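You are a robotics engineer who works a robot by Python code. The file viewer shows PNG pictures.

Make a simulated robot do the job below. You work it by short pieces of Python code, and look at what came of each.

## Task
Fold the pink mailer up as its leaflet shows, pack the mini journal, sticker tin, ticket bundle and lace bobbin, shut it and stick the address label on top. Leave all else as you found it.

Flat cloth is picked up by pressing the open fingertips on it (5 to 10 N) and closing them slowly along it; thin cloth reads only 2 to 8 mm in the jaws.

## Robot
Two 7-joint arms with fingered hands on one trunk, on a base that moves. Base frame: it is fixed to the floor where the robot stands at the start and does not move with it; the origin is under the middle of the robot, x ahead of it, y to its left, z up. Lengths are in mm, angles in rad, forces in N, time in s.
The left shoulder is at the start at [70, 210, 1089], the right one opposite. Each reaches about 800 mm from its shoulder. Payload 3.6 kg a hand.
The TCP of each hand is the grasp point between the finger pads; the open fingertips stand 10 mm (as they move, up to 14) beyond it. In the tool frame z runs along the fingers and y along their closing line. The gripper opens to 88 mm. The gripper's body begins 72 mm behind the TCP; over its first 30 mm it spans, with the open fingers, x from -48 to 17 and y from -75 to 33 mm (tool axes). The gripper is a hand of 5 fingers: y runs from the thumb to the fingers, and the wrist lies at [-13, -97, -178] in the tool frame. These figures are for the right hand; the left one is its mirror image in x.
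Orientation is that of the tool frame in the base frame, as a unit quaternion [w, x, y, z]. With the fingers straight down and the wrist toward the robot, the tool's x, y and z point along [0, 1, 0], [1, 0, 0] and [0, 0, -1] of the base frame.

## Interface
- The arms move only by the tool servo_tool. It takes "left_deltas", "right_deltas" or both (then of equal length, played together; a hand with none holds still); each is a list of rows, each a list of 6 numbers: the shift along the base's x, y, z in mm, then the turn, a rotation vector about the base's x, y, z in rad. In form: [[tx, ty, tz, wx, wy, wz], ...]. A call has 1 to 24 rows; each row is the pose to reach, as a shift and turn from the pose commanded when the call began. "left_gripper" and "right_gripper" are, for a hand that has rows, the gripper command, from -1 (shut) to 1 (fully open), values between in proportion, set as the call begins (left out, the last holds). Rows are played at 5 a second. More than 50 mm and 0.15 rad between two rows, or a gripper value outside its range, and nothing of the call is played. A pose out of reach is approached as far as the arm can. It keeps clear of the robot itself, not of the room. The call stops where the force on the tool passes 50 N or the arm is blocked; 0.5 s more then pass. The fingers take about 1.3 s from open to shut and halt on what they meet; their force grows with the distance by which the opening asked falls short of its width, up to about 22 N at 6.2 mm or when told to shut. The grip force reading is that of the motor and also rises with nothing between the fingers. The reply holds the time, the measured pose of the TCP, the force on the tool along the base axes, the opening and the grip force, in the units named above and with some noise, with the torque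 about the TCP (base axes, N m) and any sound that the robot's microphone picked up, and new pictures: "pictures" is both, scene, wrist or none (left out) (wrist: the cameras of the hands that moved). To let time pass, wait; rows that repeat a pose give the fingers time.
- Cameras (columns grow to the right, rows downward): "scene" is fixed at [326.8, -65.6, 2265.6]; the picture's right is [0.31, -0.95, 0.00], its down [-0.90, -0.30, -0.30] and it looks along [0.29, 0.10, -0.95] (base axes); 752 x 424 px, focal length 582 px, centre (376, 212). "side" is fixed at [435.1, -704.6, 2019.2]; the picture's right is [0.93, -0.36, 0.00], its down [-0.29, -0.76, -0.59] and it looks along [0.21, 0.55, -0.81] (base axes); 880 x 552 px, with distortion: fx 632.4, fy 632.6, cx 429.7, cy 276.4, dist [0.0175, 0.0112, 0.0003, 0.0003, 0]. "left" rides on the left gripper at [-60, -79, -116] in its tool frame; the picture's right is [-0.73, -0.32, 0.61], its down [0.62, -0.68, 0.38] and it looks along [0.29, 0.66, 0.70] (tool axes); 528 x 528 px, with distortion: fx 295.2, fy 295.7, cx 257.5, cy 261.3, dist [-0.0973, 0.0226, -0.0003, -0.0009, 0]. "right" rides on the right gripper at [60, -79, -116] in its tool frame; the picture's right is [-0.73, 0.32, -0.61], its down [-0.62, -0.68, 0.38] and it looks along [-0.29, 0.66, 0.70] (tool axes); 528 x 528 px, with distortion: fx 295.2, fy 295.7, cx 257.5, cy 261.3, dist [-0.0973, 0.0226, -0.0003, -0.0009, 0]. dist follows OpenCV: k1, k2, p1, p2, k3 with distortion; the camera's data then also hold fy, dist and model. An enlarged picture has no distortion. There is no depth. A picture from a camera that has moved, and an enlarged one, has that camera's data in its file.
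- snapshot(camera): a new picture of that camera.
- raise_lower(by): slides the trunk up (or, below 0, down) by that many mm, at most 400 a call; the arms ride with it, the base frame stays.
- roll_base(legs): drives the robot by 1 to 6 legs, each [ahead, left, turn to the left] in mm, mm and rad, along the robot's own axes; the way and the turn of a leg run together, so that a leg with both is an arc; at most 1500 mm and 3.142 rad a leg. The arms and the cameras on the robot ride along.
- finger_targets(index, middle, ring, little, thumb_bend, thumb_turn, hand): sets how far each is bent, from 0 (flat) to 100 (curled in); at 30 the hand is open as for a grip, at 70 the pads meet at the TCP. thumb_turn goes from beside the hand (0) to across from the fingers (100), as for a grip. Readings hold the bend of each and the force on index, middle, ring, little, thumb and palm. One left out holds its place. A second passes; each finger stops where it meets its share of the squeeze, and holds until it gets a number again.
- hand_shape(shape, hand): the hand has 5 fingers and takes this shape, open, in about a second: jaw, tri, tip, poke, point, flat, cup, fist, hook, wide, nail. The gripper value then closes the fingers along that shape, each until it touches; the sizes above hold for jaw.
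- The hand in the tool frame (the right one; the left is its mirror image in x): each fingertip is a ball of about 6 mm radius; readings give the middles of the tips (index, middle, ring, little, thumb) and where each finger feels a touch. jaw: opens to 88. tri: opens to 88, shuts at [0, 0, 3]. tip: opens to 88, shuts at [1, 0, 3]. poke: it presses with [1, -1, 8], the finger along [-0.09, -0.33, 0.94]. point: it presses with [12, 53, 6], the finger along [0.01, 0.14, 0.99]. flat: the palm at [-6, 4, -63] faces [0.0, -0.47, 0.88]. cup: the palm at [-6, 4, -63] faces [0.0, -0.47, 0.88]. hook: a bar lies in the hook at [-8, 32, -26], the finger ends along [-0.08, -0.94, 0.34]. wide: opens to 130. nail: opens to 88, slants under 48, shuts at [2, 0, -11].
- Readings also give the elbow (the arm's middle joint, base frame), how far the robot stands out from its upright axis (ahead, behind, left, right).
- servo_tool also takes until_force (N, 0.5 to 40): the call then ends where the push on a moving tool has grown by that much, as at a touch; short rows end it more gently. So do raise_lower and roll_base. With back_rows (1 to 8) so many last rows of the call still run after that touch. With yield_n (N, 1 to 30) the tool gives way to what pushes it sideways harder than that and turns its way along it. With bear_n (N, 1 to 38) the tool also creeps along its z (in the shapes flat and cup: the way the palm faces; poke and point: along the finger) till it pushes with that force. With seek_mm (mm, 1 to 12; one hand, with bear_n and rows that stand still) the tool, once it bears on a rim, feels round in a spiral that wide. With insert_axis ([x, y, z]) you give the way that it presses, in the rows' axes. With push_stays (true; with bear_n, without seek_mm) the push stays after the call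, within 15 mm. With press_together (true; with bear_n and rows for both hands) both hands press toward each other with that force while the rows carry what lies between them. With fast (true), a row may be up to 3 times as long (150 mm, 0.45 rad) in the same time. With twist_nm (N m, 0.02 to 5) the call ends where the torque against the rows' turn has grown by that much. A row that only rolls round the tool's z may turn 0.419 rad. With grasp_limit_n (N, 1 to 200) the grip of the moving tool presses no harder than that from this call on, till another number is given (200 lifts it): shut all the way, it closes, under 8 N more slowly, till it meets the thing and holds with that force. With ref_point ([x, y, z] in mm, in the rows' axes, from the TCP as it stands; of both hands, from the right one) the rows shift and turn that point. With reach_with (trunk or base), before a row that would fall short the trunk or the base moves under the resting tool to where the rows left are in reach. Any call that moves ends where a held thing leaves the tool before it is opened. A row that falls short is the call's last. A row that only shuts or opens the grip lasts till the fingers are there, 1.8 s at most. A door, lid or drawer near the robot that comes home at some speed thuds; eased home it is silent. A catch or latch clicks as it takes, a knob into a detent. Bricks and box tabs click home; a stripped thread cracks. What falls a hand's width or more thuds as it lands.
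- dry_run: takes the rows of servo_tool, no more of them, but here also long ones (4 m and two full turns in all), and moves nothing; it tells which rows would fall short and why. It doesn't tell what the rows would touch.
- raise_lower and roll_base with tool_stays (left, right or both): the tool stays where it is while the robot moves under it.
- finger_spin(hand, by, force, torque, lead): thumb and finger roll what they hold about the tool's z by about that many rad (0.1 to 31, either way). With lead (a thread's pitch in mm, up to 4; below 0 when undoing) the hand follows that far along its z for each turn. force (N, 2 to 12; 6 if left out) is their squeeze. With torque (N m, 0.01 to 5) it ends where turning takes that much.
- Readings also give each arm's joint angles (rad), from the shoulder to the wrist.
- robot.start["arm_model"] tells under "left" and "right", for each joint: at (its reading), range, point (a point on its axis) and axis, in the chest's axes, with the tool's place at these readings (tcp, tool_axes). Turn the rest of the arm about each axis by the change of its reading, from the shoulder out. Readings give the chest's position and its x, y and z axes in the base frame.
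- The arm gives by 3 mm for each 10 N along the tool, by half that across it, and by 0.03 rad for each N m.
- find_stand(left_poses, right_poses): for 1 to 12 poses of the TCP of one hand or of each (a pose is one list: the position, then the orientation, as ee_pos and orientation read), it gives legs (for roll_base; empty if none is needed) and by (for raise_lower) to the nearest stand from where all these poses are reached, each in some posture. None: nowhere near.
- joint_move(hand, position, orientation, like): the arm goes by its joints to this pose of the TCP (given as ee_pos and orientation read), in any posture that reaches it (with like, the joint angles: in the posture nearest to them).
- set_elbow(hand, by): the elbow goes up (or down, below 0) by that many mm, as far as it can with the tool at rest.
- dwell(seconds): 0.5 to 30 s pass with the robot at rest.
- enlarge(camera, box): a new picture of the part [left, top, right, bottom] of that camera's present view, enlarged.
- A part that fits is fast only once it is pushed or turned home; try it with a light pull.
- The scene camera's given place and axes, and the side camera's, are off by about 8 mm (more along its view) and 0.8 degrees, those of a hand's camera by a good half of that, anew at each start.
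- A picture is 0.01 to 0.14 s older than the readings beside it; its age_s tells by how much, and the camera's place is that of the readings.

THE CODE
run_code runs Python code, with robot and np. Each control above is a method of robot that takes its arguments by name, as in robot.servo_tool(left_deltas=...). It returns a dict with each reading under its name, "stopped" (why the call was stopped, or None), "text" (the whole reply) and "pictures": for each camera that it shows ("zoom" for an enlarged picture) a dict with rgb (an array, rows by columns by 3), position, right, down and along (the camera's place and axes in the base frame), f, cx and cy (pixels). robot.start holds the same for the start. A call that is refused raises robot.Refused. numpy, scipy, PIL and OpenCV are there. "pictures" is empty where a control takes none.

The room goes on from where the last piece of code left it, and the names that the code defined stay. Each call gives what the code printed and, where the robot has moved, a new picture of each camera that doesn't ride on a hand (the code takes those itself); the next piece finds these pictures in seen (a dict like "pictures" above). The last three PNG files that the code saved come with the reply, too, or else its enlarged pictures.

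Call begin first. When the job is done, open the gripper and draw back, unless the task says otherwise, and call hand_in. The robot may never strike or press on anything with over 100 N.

Request:
begin()

```text
The code runs in /workdir/runs/start0.
time_s: 0.0
left_ee_pos: [528.9, 206.4, 1044.7]
left_orientation: [0.0, 0.706, 0.708, -0.001]
left_force: [-0.4, -0.1, -1.0]
left_torque: [-0.01, 0.0, 0.02]
left_finger_gap: 87.7
left_finger_force: 0.1
left_shape: jaw
left_bend: [30.0, 30.0, 30.0, 30.0, 30.0, 97.0]
left_finger forces: [0.0, 0.0, 0.0, 0.0, 0.1, 0.0]
left_fingertips: [[-4.7, 49.3, 1.5], [9.0, 49.7, 2.5], [22.9, 49.8, -0.8], [36.2, 47.6, -16.0], [0.2, -49.6, 0.6]]
left_joint angles: [1.929, 0.963, -1.573, 1.948, 1.328, -1.412, 1.005]
left_elbow: [255.5, 445.3, 1156.6]
right_ee_pos: [460.1, -269.6, 1066.3]
right_orientation: [-0.001, 0.708, 0.707, 0.0]
right_force: [0.1, 0.9, -0.2]
right_torque: [0.02, -0.01, -0.03]
right_finger_gap: 87.7
right_finger_force: 0.1
right_shape: jaw
right_bend: [30.0, 30.0, 30.0, 30.0, 30.0, 97.0]
right_finger forces: [0.0, 0.0, 0.1, 0.0, 0.1, 0.0]
right_fingertips: [[5.4, 48.8, 2.6], [-9.5, 50.2, 3.5], [-22.9, 50.3, 0.0], [-35.9, 47.3, -15.8], [0.1, -50.0, 1.2]]
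right_joint angles: [-0.136, 2.203, 0.403, 2.147, 1.719, -0.946, 0.895]
right_elbow: [121.2, -449.3, 1273.3]
trunk travel left (down, up): [-625.0, 315.0]
robot x, y, heading: [-0.6, 2.9, -0.001]
stands out: [594.0, 267.0, 510.0, 530.0]
chest position: [2.6, -0.5, 1089.8]
chest axes: [[1.0, 0.0, -0.0023], [0.0, 1.0, 0.0001], [0.0023, -0.0001, 1.0]]
at 0 s; pictures: scene, side
```

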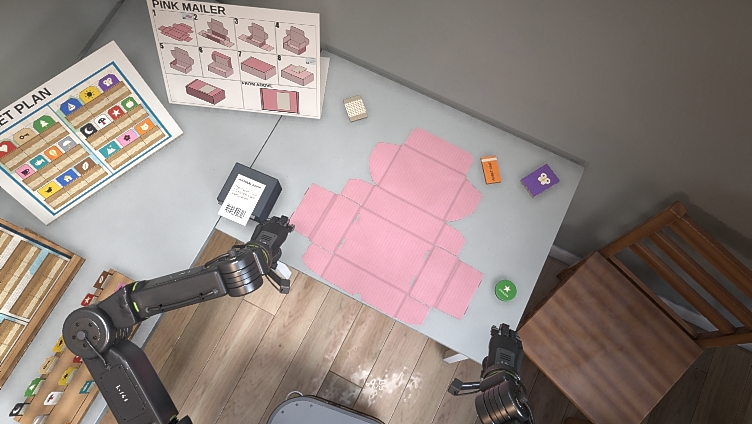

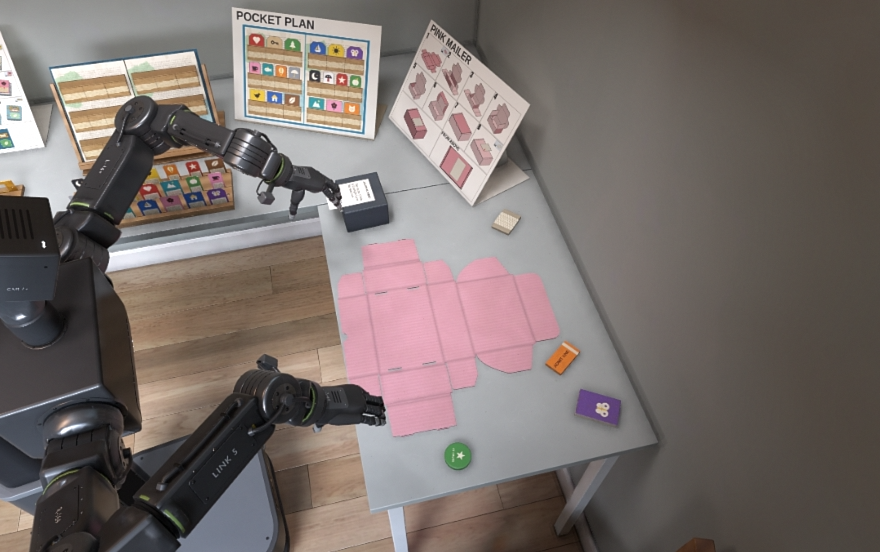

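```python
from PIL import Image
import json
def save(p,name):
    Image.fromarray(np.asarray(p['rgb']).astype('uint8')).save(name)
r=robot.enlarge(camera='scene',box=[140,0,335,125]); print(r['text']); save(r['pictures']['zoom'],'z1.png')
r=robot.enlarge(camera='scene',box=[275,115,505,335]); save(r['pictures']['zoom'],'z2.png')
r=robot.enlarge(camera='side',box=[320,220,580,450]); save(r['pictures']['zoom'],'z3.png')
print(robot.start.keys())
print(robot.start['arm_model'])
```

```text
3.39 times; it has an f, cx and cy of its own
dict_keys(['stopped', 'text', 'time_s', 'left_ee_pos', 'left_orientation', 'left_force', 'left_torque', 'left_finger_gap', 'left_finger_force', 'left_shape', 'left_bend', 'left_finger forces', 'left_fingertips', 'left_joint angles', 'left_elbow', 'right_ee_pos', 'right_orientation', 'right_force', 'right_torque', 'right_finger_gap', 'right_finger_force', 'right_shape', 'right_bend', 'right_finger forces', 'right_fingertips', 'right_joint angles', 'right_elbow', 'trunk travel left (down, up)', 'robot x, y, heading', 'stands out', 'chest position', 'chest axes', 'pictures', 'arm_model'])
{'left': {'at': [1.92876, 0.96325, -1.57184, 1.94761, 1.32732, -1.41197, 1.00479], 'range': [[-1.15192, 2.96706], [-0.40143, 2.56563], [-2.56563, 2.56563], [0.03491, 2.51327], [-2.86234, 2.86234], [-1.41372, 1.41372], [-3.00197, 3.00197]], 'point': [[67.5, 142.5, 0.3], [67.5, 210.4, 0.3], [116.7, 286.0, 18.8], [253.8, 445.7, 70.4], [324.8, 384.2, 97.0], [427.4, 219.3, 135.4], [460.7, 219.3, 91.6]], 'axis': [[0.0, -1.0, 0.0001], [-0.3524, 0.0001, 0.9358], [-0.5342, -0.8211, -0.2011], [0.3516, 0.0005, -0.9362], [-0.5183, 0.8328, -0.1942], [-0.6719, -0.5371, -0.5101], [-0.6044, -0.0005, 0.7967]], 'slides': [False, False, False, False, False, False, False], 'tcp':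 [524.9, 206.7, -42.1], 'tool_axes': [[-0.001, 1.0, -0.0002], [1.0, 0.001, 0.0033], [0.0033, -0.0002, -1.0]]}, 'right': {'at': [-0.13614, 2.2033, 0.403, 2.14658, 1.71967, -0.94632, 0.8957], 'range': [[-1.15192, 2.96706], [-0.40143, 2.56563], [-2.56563, 2.56563], [0.03491, 2.51327], [-2.86234, 2.86234], [-1.41372, 1.41372], [-3.00197, 3.00197]], 'point': [[67.5, -142.2, 0.3], [67.5, -210.2, 0.3], [74.8, -284.4, 54.3], [119.5, -450.8, 185.6], [207.1, -407.8, 188.1], [357.0, -282.3, 156.6], [390.3, -282.3, 112.8]], 'axis': [[0.0, -1.0, 0.0001], [-0.9911, 0.0, 0.1335], [0.0789, -0.8064, 0.586], [-0.2896, 0.544, 0.7876], [0.7571, 0.6336, -0.1592], [0.6221, -0.6248, 0.4719], [0.6045, 0.0003, -0.7966]], 'slides': [False, False, False, False, False, False, False], 'tcp': [454.5, -269.6, -20.9], 'tool_axes': [[-0.0004, 1.0, 0.0], [1.0, 0.0004, 0.0034], [0.0034, 0.0, -1.0]]}}
at 0 s; pictures: z1.png, z2.png, z3.png
```

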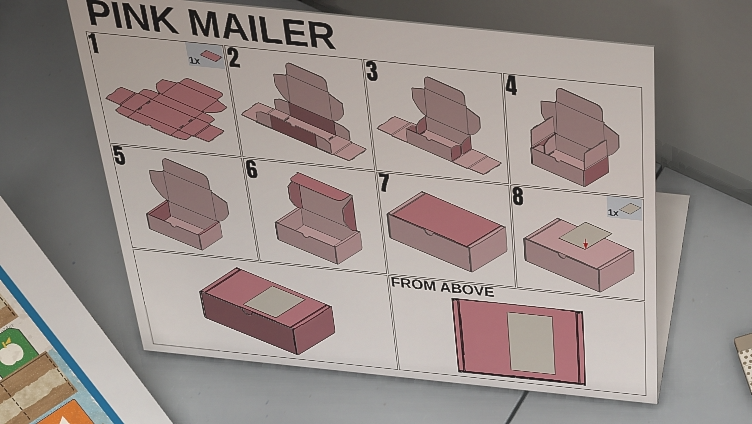

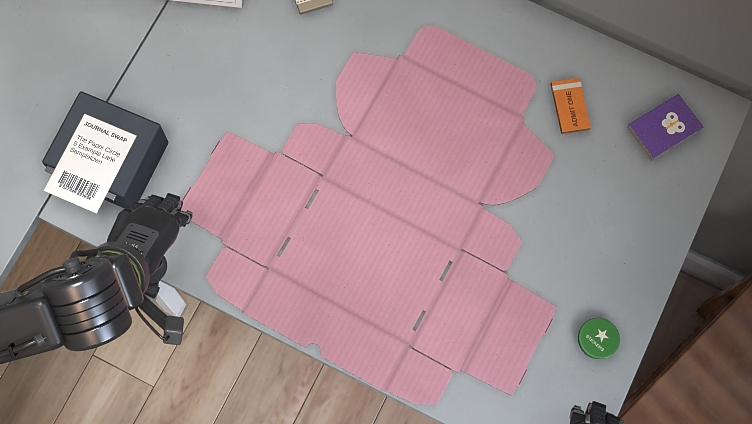

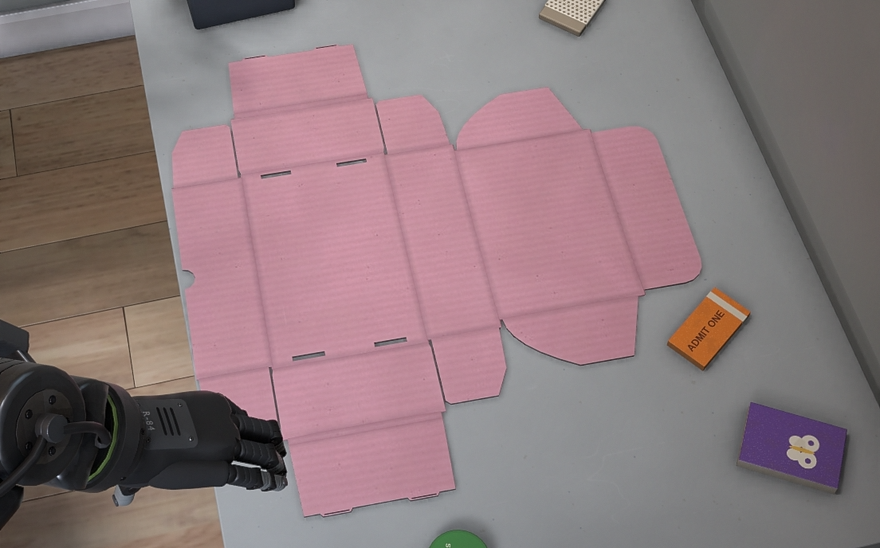

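```python
def zoom(cam,box,name,scale=1):
    r=robot.enlarge(camera=cam,box=box)
    p=r['pictures']['zoom']
    im=Image.fromarray(np.asarray(p['rgb']).astype('uint8'))
    if scale!=1: im=im.resize((int(im.width*scale),int(im.height*scale)),Image.LANCZOS)
    im.save(name); return p
zoom('scene',[150,5,245,58],'z1.png',1.6)
zoom('scene',[230,10,325,63],'z2.png',1.6)
zoom('scene',[158,40,253,93],'z3.png',1.6)
```

```text
at 0 s; pictures: z1.png, z2.png, z3.png
```

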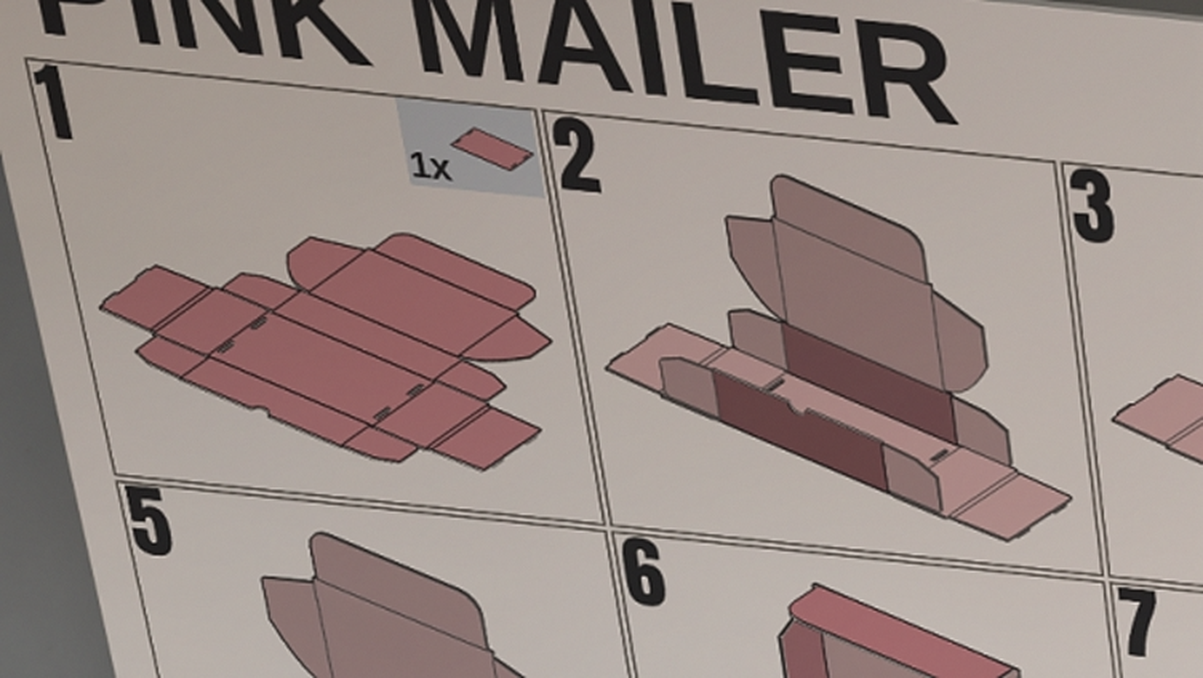

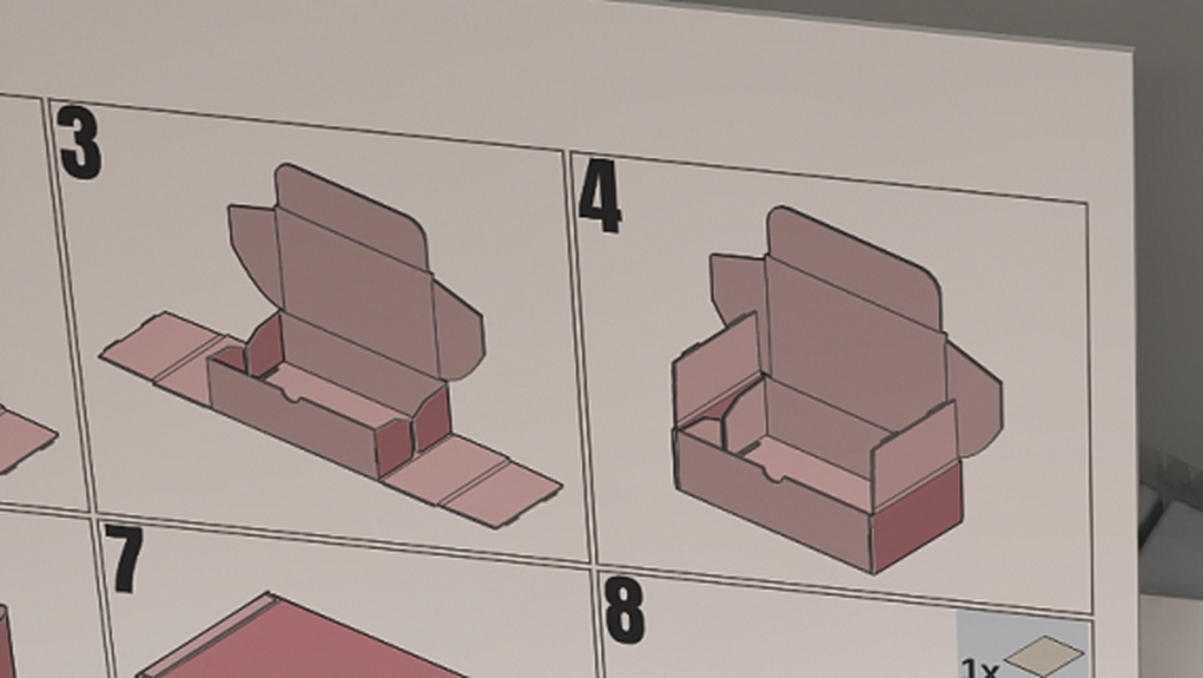

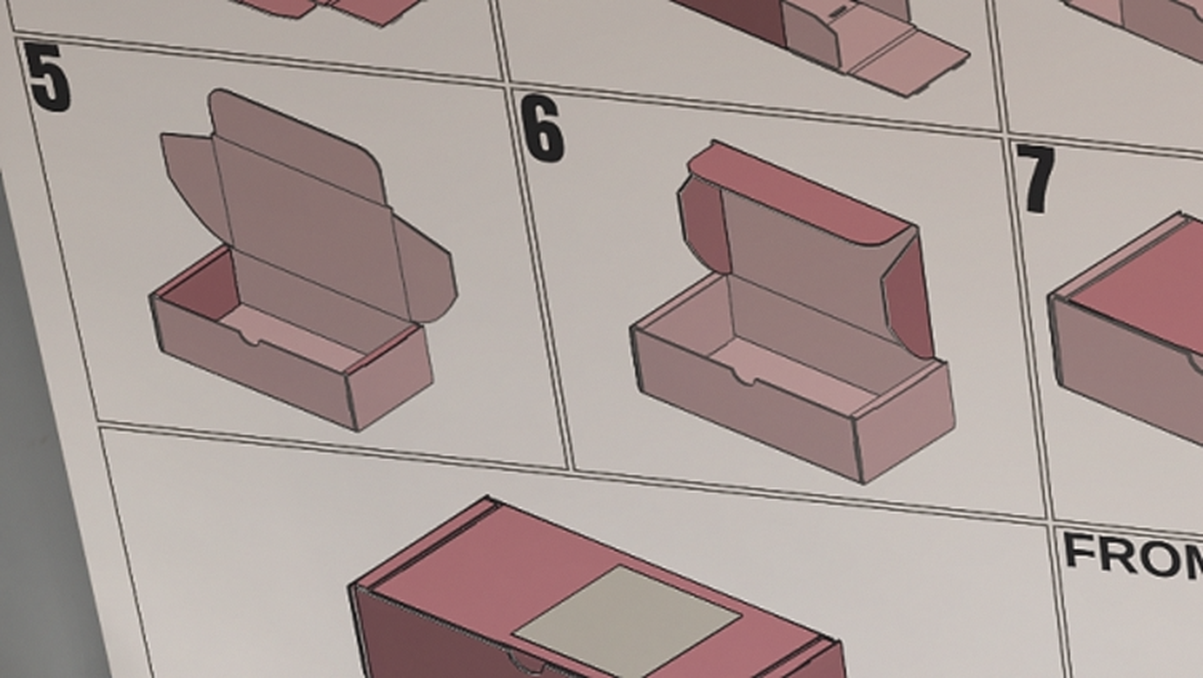

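```python
zoom('scene',[232,50,335,120],'z1.png',1.6)
zoom('scene',[205,150,305,235],'z2.png',1.6)
zoom('side',[310,160,410,240],'z3.png',1.4)
```

```text
at 0 s; pictures: z1.png, z2.png, z3.png
```

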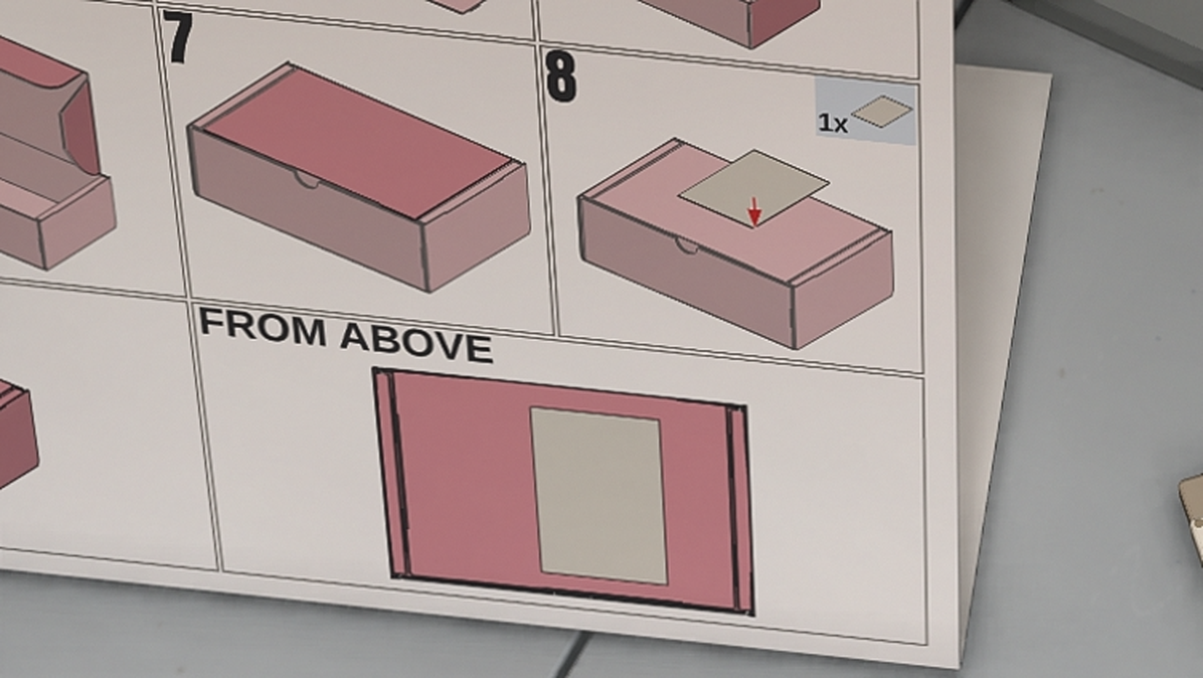

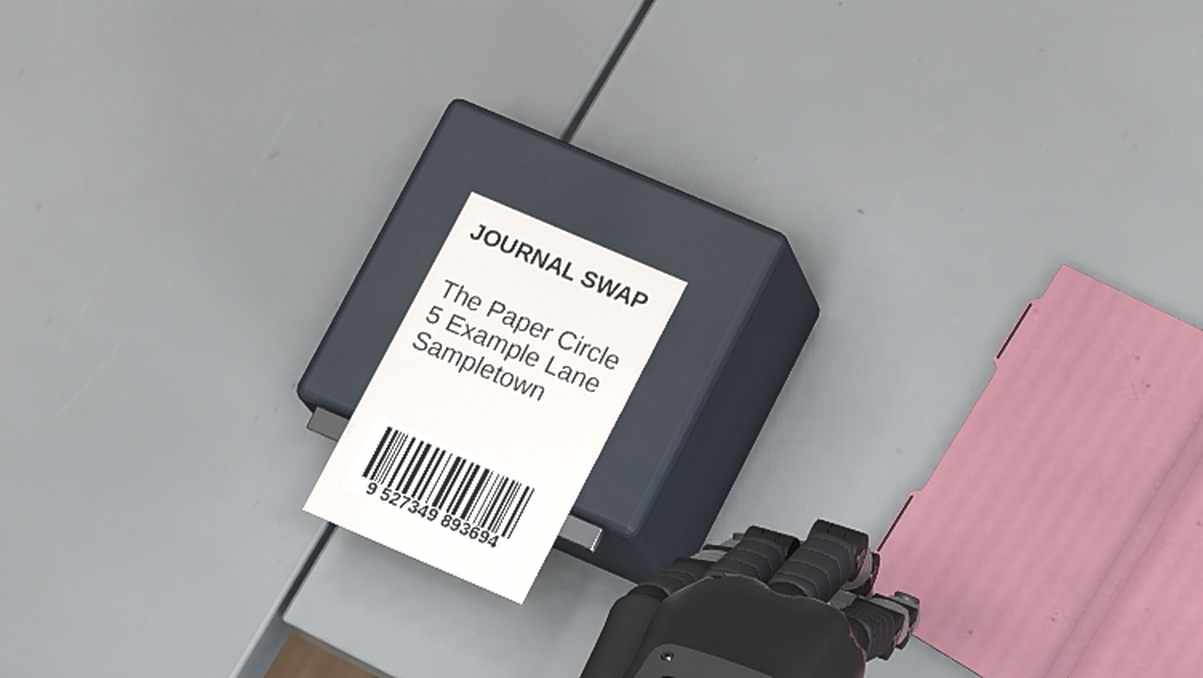

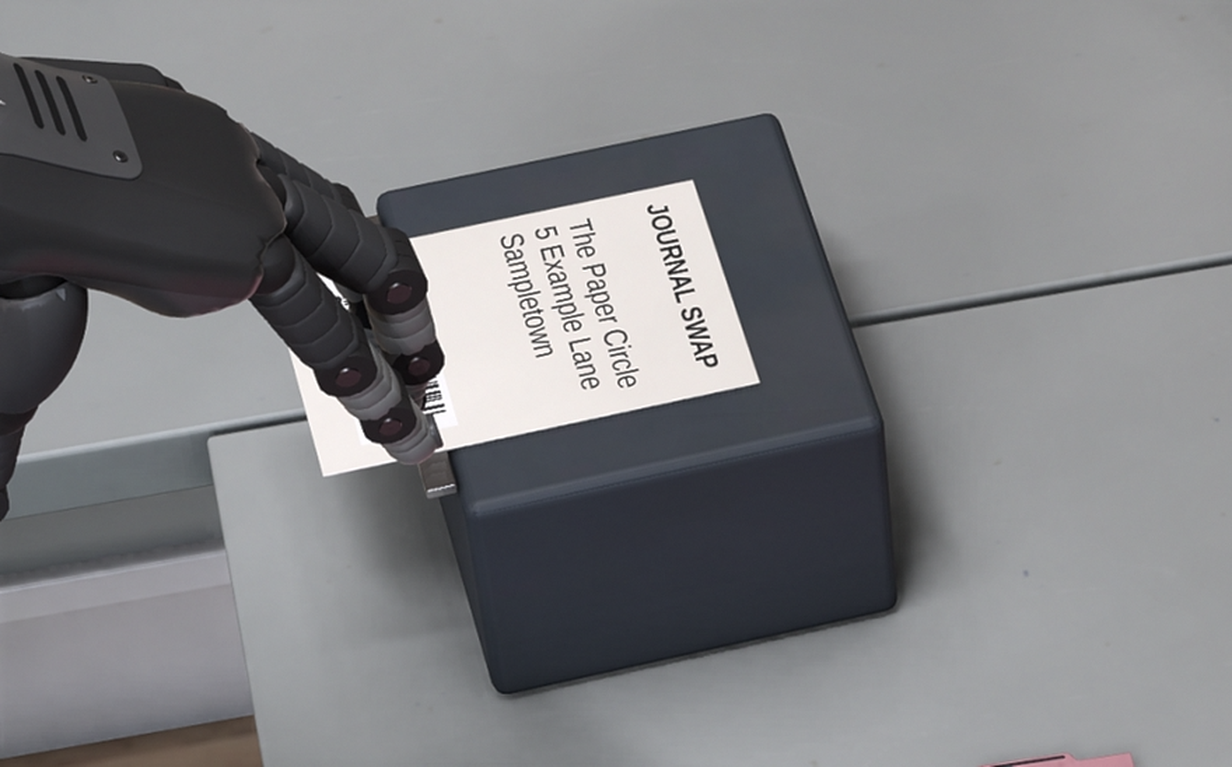

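```python
import cv2
from scipy.spatial.transform import Rotation as Rot
np.set_printoptions(precision=1,suppress=True,linewidth=160)
def ray(p,u,v):
    fx=p['f']; fy=p.get('fy',fx)
    if p.get('dist') is not None and np.any(p['dist']):
        K=np.array([[fx,0,p['cx']],[0,fy,p['cy']],[0,0,1.]])
        x,y=cv2.undistortPoints(np.array([[[u,v]]],float),K,np.array(p['dist'],float))[0,0]
    else:
        x=(u-p['cx'])/fx; y=(v-p['cy'])/fy
    d=x*np.array(p['right'])+y*np.array(p['down'])+np.array(p['along'])
    return np.array(p['position'],float), d/np.linalg.norm(d)
def onz(p,u,v,z):
    o,d=ray(p,u,v); return o+d*(z-o[2])/d[2]
def proj(p,P):
    P=np.asarray(P,float); q=P-np.array(p['position'])
    z=q@np.array(p['along']); x=q@np.array(p['right'])/z; y=q@np.array(p['down'])/z
    fx=p['f']; fy=p.get('fy',fx)
    if p.get('dist') is not None and np.any(p['dist']):
        k1,k2,p1,p2,k3=p['dist']; r2=x*x+y*y; k=1+k1*r2+k2*r2*r2+k3*r2**3
        x,y=x*k+2*p1*x*y+p2*(r2+2*x*x), y*k+p1*(r2+2*y*y)+2*p2*x*y
    return np.stack([fx*x+p['cx'],fy*y+p['cy']],-1)
def tri(obs):
    A=np.zeros((3,3));b=np.zeros(3); rs=[ray(*o) for o in obs]
    for o,d in rs:
        M=np.eye(3)-np.outer(d,d); A+=M; b+=M@o
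    P=np.linalg.solve(A,b)
    return P,[float(np.linalg.norm(np.cross(P-o,d))) for o,d in rs]
def ortho(p,z,x0,x1,y0,y1,s=2.0,grid=50):
    H=int((x1-x0)*s);W=int((y1-y0)*s)
    X=x1-(np.arange(H)+.5)/s; Y=y1-(np.arange(W)+.5)/s
    XX,YY=np.meshgrid(X,Y,indexing='ij')
    uv=proj(p,np.stack([XX,YY,np.full_like(XX,z)],-1)).astype('float32')
    im=cv2.remap(np.asarray(p['rgb']).astype('uint8'),uv[...,0],uv[...,1],cv2.INTER_CUBIC)
    if grid:
        for x in np.arange(np.ceil(x0/grid)*grid,x1,grid):
            r=int((x1-x)*s); cv2.line(im,(0,r),(12,r),(255,255,0),1); cv2.putText(im,str(int(x)),(14,r+4),0,0.4,(0,0,0),1)
            for y in np.arange(np.ceil(y0/grid)*grid,y1,grid):
                c=int((y1-y)*s); cv2.drawMarker(im,(c,r),(0,0,255),cv2.MARKER_CROSS,5,1)
        for y in np.arange(np.ceil(y0/grid)*grid,y1,grid):
            c=int((y1-y)*s); cv2.line(im,(c,0),(c,12),(255,255,0),1); cv2.putText(im,str(int(y)),(c-12,24),0,0.4,(0,0,0),1)
    return im
A=zoom('scene',[275,115,505,335],'z1.png'); B=zoom('side',[320,220,580,450],'z2.png')
print({k:v for k,v in A.items() if k!='rgb'}); print({k:v for k,v in B.items() if k!='rgb'})
pairs=[((227,131),(354,44)),((556,306),(456,489)),((514,396),(305,517)),((313,199),(351,161)),((284,246),(276,174)),((446,270),(390,342)),((419,321),(309,355)),((481,204),(502,320)),((352,135),(456,149))]
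for a,b in pairs: print(tri([(A,*a),(B,*b)]))
```

```text
{'position': array([ 326.8,  -65.6, 2265.6]), 'right': array([ 0.3, -0.9,  0. ]), 'down': array([-0.9, -0.3, -0.3]), 'along': array([ 0.3,  0.1, -1. ]), 'f': 1122.6, 'cx': 349.0, 'cy': 186.9, 'age_s': 0.041}
{'position': array([ 435.1, -704.6, 2019.2]), 'right': array([ 0.9, -0.4,  0. ]), 'down': array([-0.3, -0.8, -0.6]), 'along': array([ 0.2,  0.5, -0.8]), 'f': 1510.7, 'cx': 391.6, 'cy': 134.5, 'age_s': 0.028}
(array([789.2, 273.6, 762.2]), [17.076626574294455, 17.076626574294178])
(array([ 691.9, -236.4,  769.9]), [14.663170966533903, 14.663170966533736])
(array([ 558.6, -215.1,  775.6]), [13.316929164045328, 13.31692916404551])
(array([729.4, 123.3, 773. ]), [16.358779494007372, 16.358779494007376])
(array([654.9, 140. , 766.4]), [16.3004307546789, 16.300430754679184])
(array([691.6, -81.2, 771. ]), [15.877629280894139, 15.877629280894306])
(array([615. , -67. , 770.8]), [13.916139580383815, 13.916139580383831])
(array([796.3, -99.6, 774.3]), [15.128307316614881, 15.128307316614956])
(array([836.6, 102.1, 768.2]), [17.547867579102682, 17.547867579102828])
at 0 s; pictures: z1.png, z2.png
```

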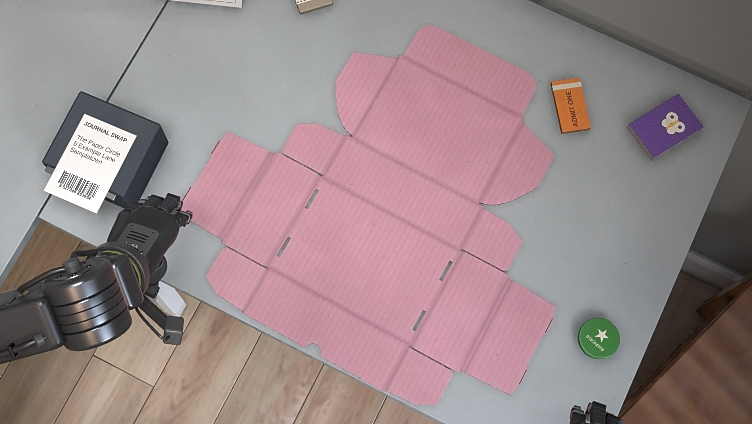

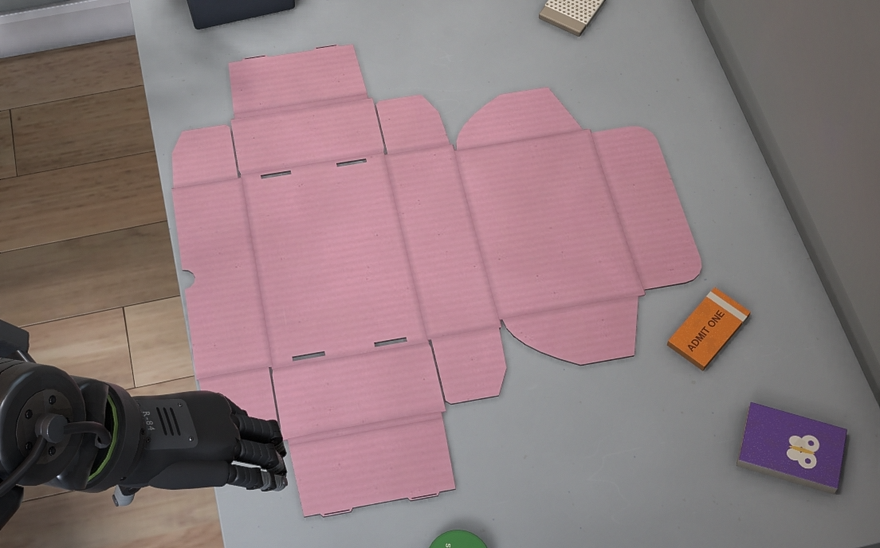

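```python
def snap(cam,name=None,scale=1):
    p=robot.snapshot(camera=cam)['pictures'][cam]
    if name:
        im=Image.fromarray(np.asarray(p['rgb']).astype('uint8'))
        if scale!=1: im=im.resize((int(im.width*scale),int(im.height*scale)),Image.LANCZOS)
        im.save(name)
    return p
L0=snap('left','z1.png',2);R0=snap('right','z2.png',2)
np.set_printoptions(precision=3,suppress=True,linewidth=160)
for p in (L0,R0): print({k:v for k,v in p.items() if k!='rgb'})
Image.fromarray(ortho(robot.start['pictures']['scene'],770,400,1150,-450,600,s=1.2)).save('z3.png')
import inspect
print([m for m in dir(robot) if not m.startswith('_')])
```

```text
{'position': array([ 451.3,  145.9, 1161.6]), 'right': array([-0.323, -0.725, -0.608]), 'down': array([-0.682,  0.624, -0.382]), 'along': array([ 0.657,  0.291, -0.696]), 'f': 295.2, 'cx': 257.5, 'cy': 261.3, 'fy': 295.7, 'dist': array([-0.097,  0.023, -0.   , -0.001,  0.   ]), 'model': 'radial', 'age_s': 0.029}
{'position': array([ 381.5, -210.4, 1182.8]), 'right': array([ 0.323, -0.725,  0.608]), 'down': array([-0.68 , -0.625, -0.384]), 'along': array([ 0.658, -0.29 , -0.695]), 'f': 295.2, 'cx': 257.5, 'cy': 261.3, 'fy': 295.7, 'dist': array([-0.097,  0.023, -0.   , -0.001,  0.   ]), 'model': 'radial', 'age_s': 0.033}
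['Refused', 'start']
at 0 s; pictures: z1.png, z2.png, z3.png
```

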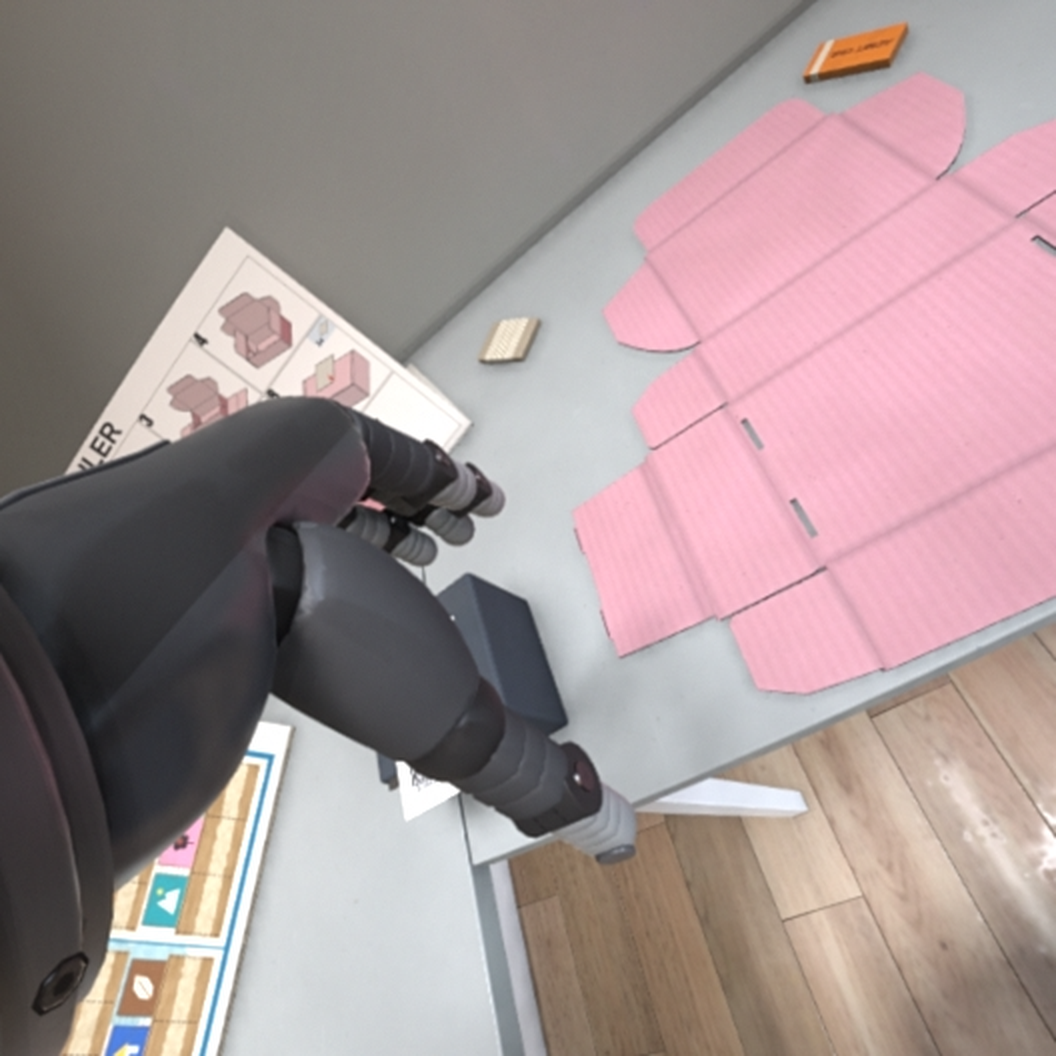

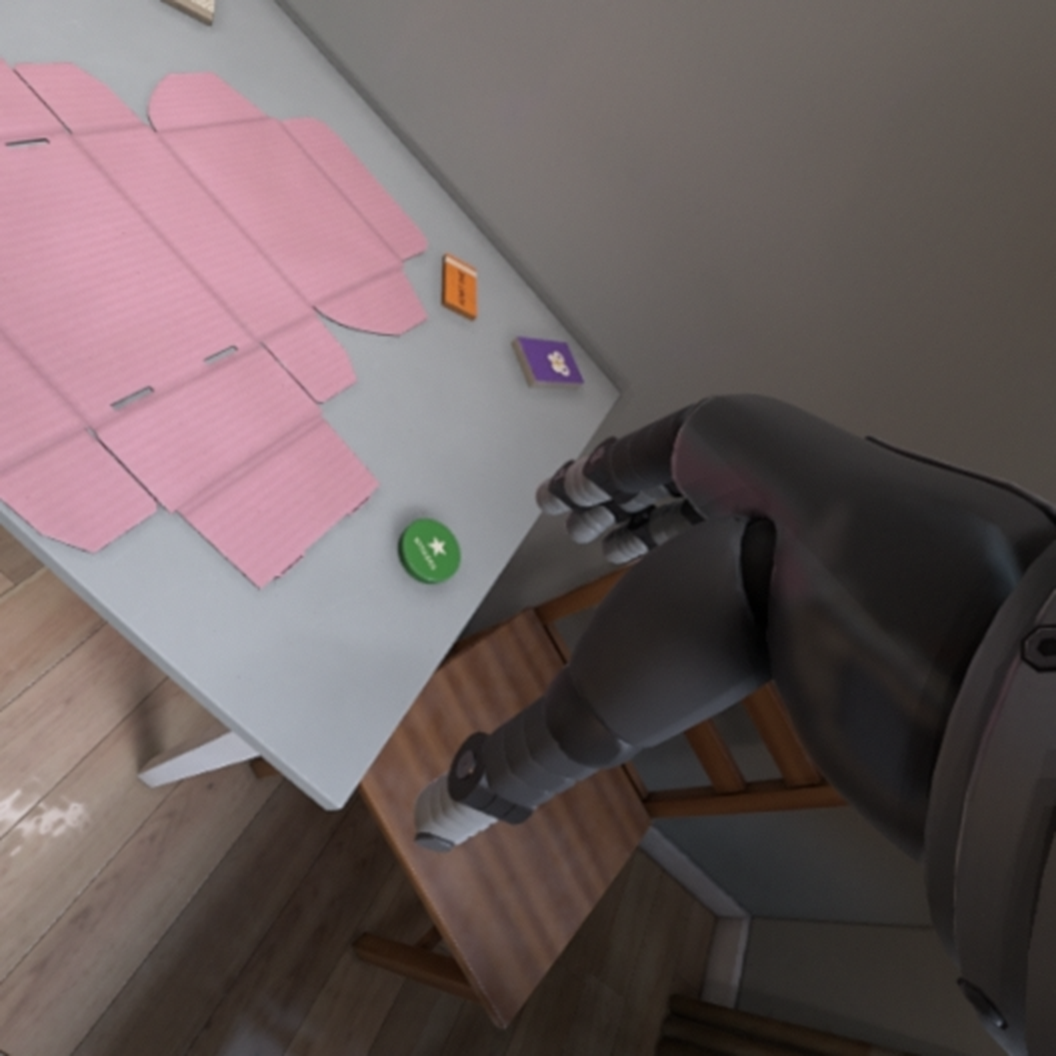

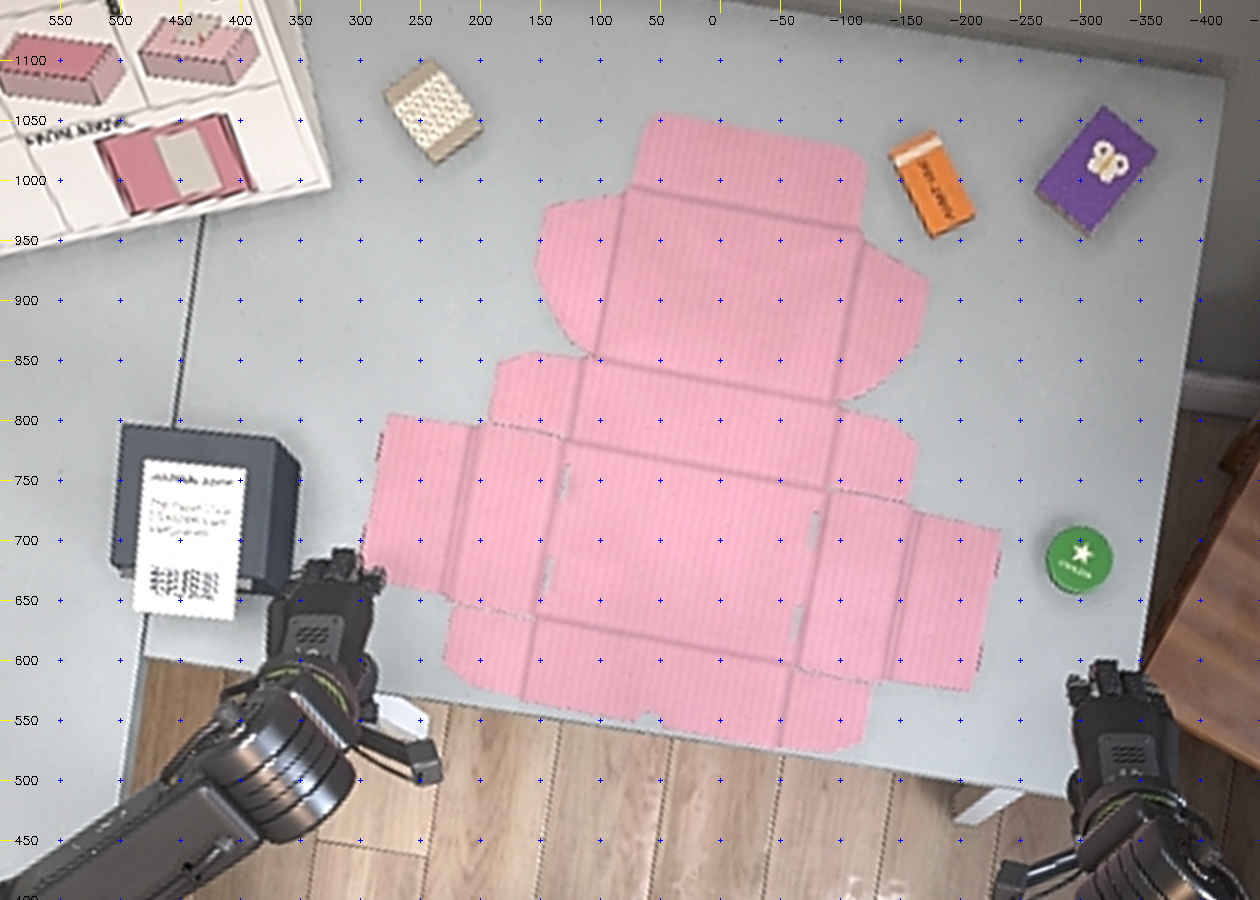

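```python
import time
from scipy.spatial.transform import Slerp
def q2R(q): return Rot.from_quat([q[1],q[2],q[3],q[0]]).as_matrix()
def R2q(R):
    q=Rot.from_matrix(R).as_quat(); return [float(q[3]),float(q[0]),float(q[1]),float(q[2])]
def rx(d): return Rot.from_euler('x',d,degrees=True).as_matrix()
def ry(d): return Rot.from_euler('y',d,degrees=True).as_matrix()
def rz(d): return Rot.from_euler('z',d,degrees=True).as_matrix()
RD=np.array([[0,1,0],[1,0,0],[0,0,-1.]])
S={'last':robot.start}
CMD={}
def meas(h,r=None):
    r=r or S['last']; return np.array(r[h+'_ee_pos'],float),q2R(r[h+'_orientation'])
def sync(h=None):
    for k in ([h] if h else ['left','right']): CMD[k]=meas(k)
sync()
def upd(r):
    S['last']=r; return r
def interp(p0,R0,wps,step,astep):
    out=[]
    for p1,R1 in wps:
        p1=np.asarray(p1,float); rv=Rot.from_matrix(R1@R0.T).as_rotvec()
        n=max(1,int(np.ceil(max(np.linalg.norm(p1-p0)/step,np.linalg.norm(rv)/astep)-1e-6)))
        for i in range(1,n+1):
            out.append((p0+(p1-p0)*i/n, Rot.from_rotvec(rv*i/n).as_matrix()@R0))
        p0,R0=p1,R1
    return out
def rows_of(h,poses):
    p0,R0=CMD[h]
    return [[float(x) for x in np.r_[p-p0,Rot.from_matrix(R@R0.T).as_rotvec()]] for p,R in poses]
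def play(paths,grip=None,verbose=True,**kw):
    n=max(len(v) for v in paths.values())
    paths={h:list(v)+[v[-1]]*(n-len(v)) for h,v in paths.items()}
    r=None
    for i in range(0,n,24):
        a=dict(kw)
        for h,v in paths.items():
            a[h+'_deltas']=rows_of(h,v[i:i+24])
            if grip and h in grip and i==0: a[h+'_gripper']=float(grip[h])
        r=upd(robot.servo_tool(**a))
        bad=False
        for h,v in paths.items():
            CMD[h]=v[i:i+24][-1]
            if r['stopped'] or 'bear_n' in kw or 'yield_n' in kw: sync(h)
        if r['stopped']:
            if verbose: print('STOPPED:',r['stopped'])
            break
    return r
def go(left=None,right=None,step=35,astep=0.12,grip=None,hold=0,**kw):
    paths={}
    for h,w in (('left',left),('right',right)):
        if w is None: continue
        if isinstance(w,tuple): w=[w]
        P=interp(*CMD[h],w,step,astep); paths[h]=P+[P[-1]]*hold
    return play(paths,grip,**kw)
def st(*hs):
    r=S['last']
    for h in hs or ('left','right'):
        p,R=meas(h); e=p-CMD[h][0]; ea=np.degrees(np.linalg.norm(Rot.from_matrix(R@CMD[h][1].T).as_rotvec()))
        print(h,'t',r['time_s'],'pos',p,'err',np.round(e,1),'%.1fdeg'%ea,'F',r[h+'_force'],'gap',r[h+'_finger_gap'],'ff',r[h+'_finger forces'],'elb',r[h+'_elbow'])
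def dry(h,wps):
    if isinstance(wps,tuple): wps=[wps]
    r=robot.dry_run(**{h+'_deltas':rows_of(h,wps)}); return r['text']
views=[]
def grab(h):
    r=robot.snapshot(camera=h); p=r['pictures'][h]; return p
r=robot.snapshot(camera='left'); print(r.keys(), r['text'])
print(dry('left',(np.array([640,200,960.]),RD)))
print(dry('right',(np.array([640,-200,960.]),RD)))
zoom('side',[100,380,400,552],'z1.png'); zoom('scene',[230,340,430,424],'z2.png')
```

```text
dict_keys(['stopped', 'text', 'taken', 'pictures']) taken
every row is in reach
left fingertips at the last pose, as now bent (base frame): [[689.0, 195.0, 959.0], [690.0, 209.0, 958.0], [690.0, 223.0, 961.0], [688.0, 236.0, 977.0], [590.0, 200.0, 959.0]]
every row is in reach
right fingertips at the last pose, as now bent (base frame): [[687.0, -195.0, 958.0], [688.0, -209.0, 957.0], [688.0, -223.0, 960.0], [686.0, -236.0, 976.0], [588.0, -200.0, 959.0]]
at 0 s; pictures: scene, side, z1.png, z2.png
```

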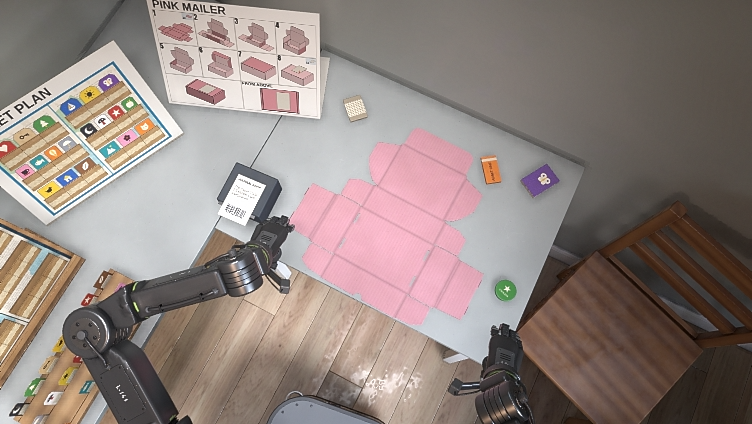

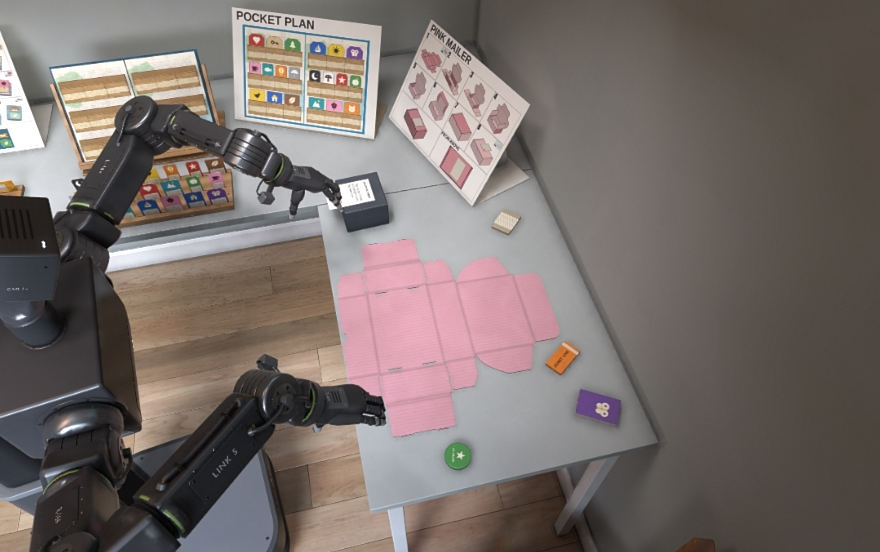

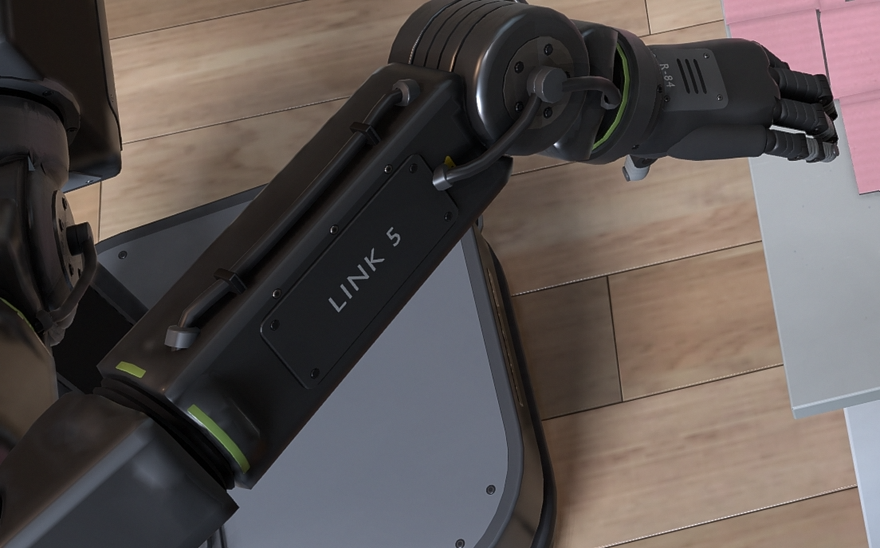

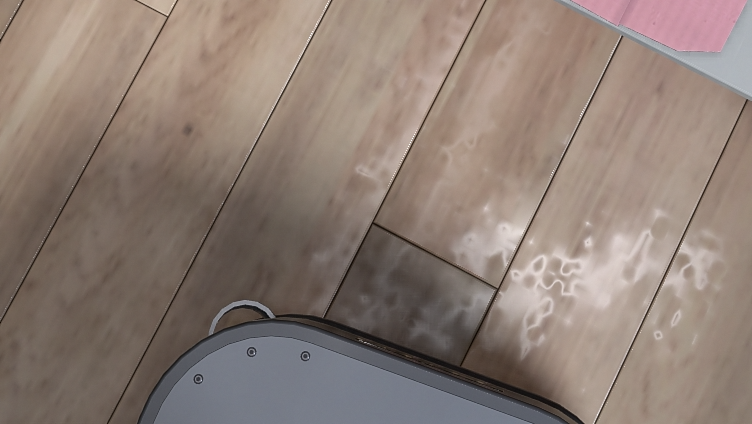

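```python
def rec(h):
    r=upd(robot.dwell(seconds=0.6))
    p=robot.snapshot(camera=h)['pictures'][h]
    views.append(dict(h=h,p=p,pose=meas(h,r))); return p
views.append(dict(h='left',p=L0,pose=meas('left',robot.start)))
views.append(dict(h='right',p=R0,pose=meas('right',robot.start)))
LP=[([560,200,960],RD),([600,150,1000],ry(15)@RD),([640,200,980],rz(-35)@RD),([580,120,1000],rz(20)@ry(15)@rx(-10)@RD)]
RP=[([540,-170,960],RD),([580,-130,1000],ry(15)@RD),([620,-170,980],rz(35)@RD),([560,-150,1000],rz(-20)@ry(15)@rx(10)@RD)]
for a,b in zip(LP,RP):
    print(dry('left',(np.array(a[0],float),a[1]))[:100].split('\n')[0], '|', dry('right',(np.array(b[0],float),b[1]))[:100].split('\n')[0])
r=go(left=LP[0],right=RP[0]); st(); print(r['text'])
a=rec('left');b=rec('right')
Image.fromarray(np.hstack([a['rgb'],b['rgb']])).save('z1.png')
```

```text
every row is in reach | every row is in reach
every row is in reach | right hand would fall short: row 1 (row 1: joint 1, 2 at its end (1 is at the shoulder); short by 4.
every row is in reach | every row is in reach
every row is in reach | every row is in reach
left t 2.5 pos [559.4 199.5 960.8] err [-0.6 -0.5  0.8] 0.2deg F [-0.3, -0.4, 0.1] gap 87.7 ff [0.0, 0.0, 0.1, 0.0, 0.0, 0.0] elb [271.2, 439.7, 1145.0]
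right t 2.5 pos [ 537.7 -170.3  960.4] err [-2.3 -0.3  0.4] 0.1deg F [-0.6, 0.1, -0.4] gap 87.8 ff [0.1, 0.1, 0.1, 0.0, 0.0, 0.0] elb [263.3, -393.7, 1247.4]
time_s: 2.5
left_ee_pos: [559.4, 199.5, 960.8]
left_orientation: [0.0, 0.706, 0.708, -0.001]
left_force: [-0.3, -0.4, 0.1]
left_torque: [-0.01, -0.01, 0.0]
left_finger_gap: 87.7
left_finger_force: 0.1
left_shape: jaw
left_bend: [30.0, 30.0, 30.0, 30.0, 30.0, 97.0]
left_finger forces: [0.0, 0.0, 0.1, 0.0, 0.0, 0.0]
left_fingertips: [[-4.7, 49.3, 1.5], [9.0, 49.7, 2.5], [22.9, 49.8, -0.8], [36.2, 47.6, -16.0], [0.2, -49.6, 0.6]]
left_joint angles: [1.873, 0.918, -1.78, 1.909, 1.189, -1.197, 1.087]
left_elbow: [271.2, 439.7, 1145.0]
right_ee_pos: [537.7, -170.3, 960.4]
right_orientation: [-0.001, 0.708, 0.707, 0.0]
right_force: [-0.6, 0.1, -0.4]
right_torque: [0.01, 0.01, -0.01]
right_finger_gap: 87.8
right_finger_force: 0.1
right_shape: jaw
right_bend: [30.0, 30.0, 30.0, 30.0, 30.0, 97.0]
right_finger forces: [0.1, 0.1, 0.1, 0.0, 0.0, 0.0]
right_fingertips: [[5.4, 48.8, 2.6], [-9.5, 50.2, 3.5], [-22.9, 50.3, 0.0], [-35.9, 47.3, -15.8], [0.1, -50.0, 1.2]]
right_joint angles: [-0.794, 2.447, 0.763, 1.998, 1.332, -0.874, 1.347]
right_elbow: [263.3, -393.7, 1247.4]
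left joints allow a turn about the tool's z of: [1.745, -1.396]
right joints allow a turn about the tool's z of: [0.524, -1.92]
trunk travel left (down, up): [-625.0, 315.0]
robot x, y, heading: [-0.6, 2.9, -0.001]
stands out: [623.0, 267.0, 507.0, 467.0]
chest position: [4.0, 0.7, 1086.7]
chest axes: [[1.0, 0.0, -0.0029], [0.0, 1.0, -0.0001], [0.0029, 0.0001, 1.0]]
at 4 s; pictures: scene, side, z1.png
```

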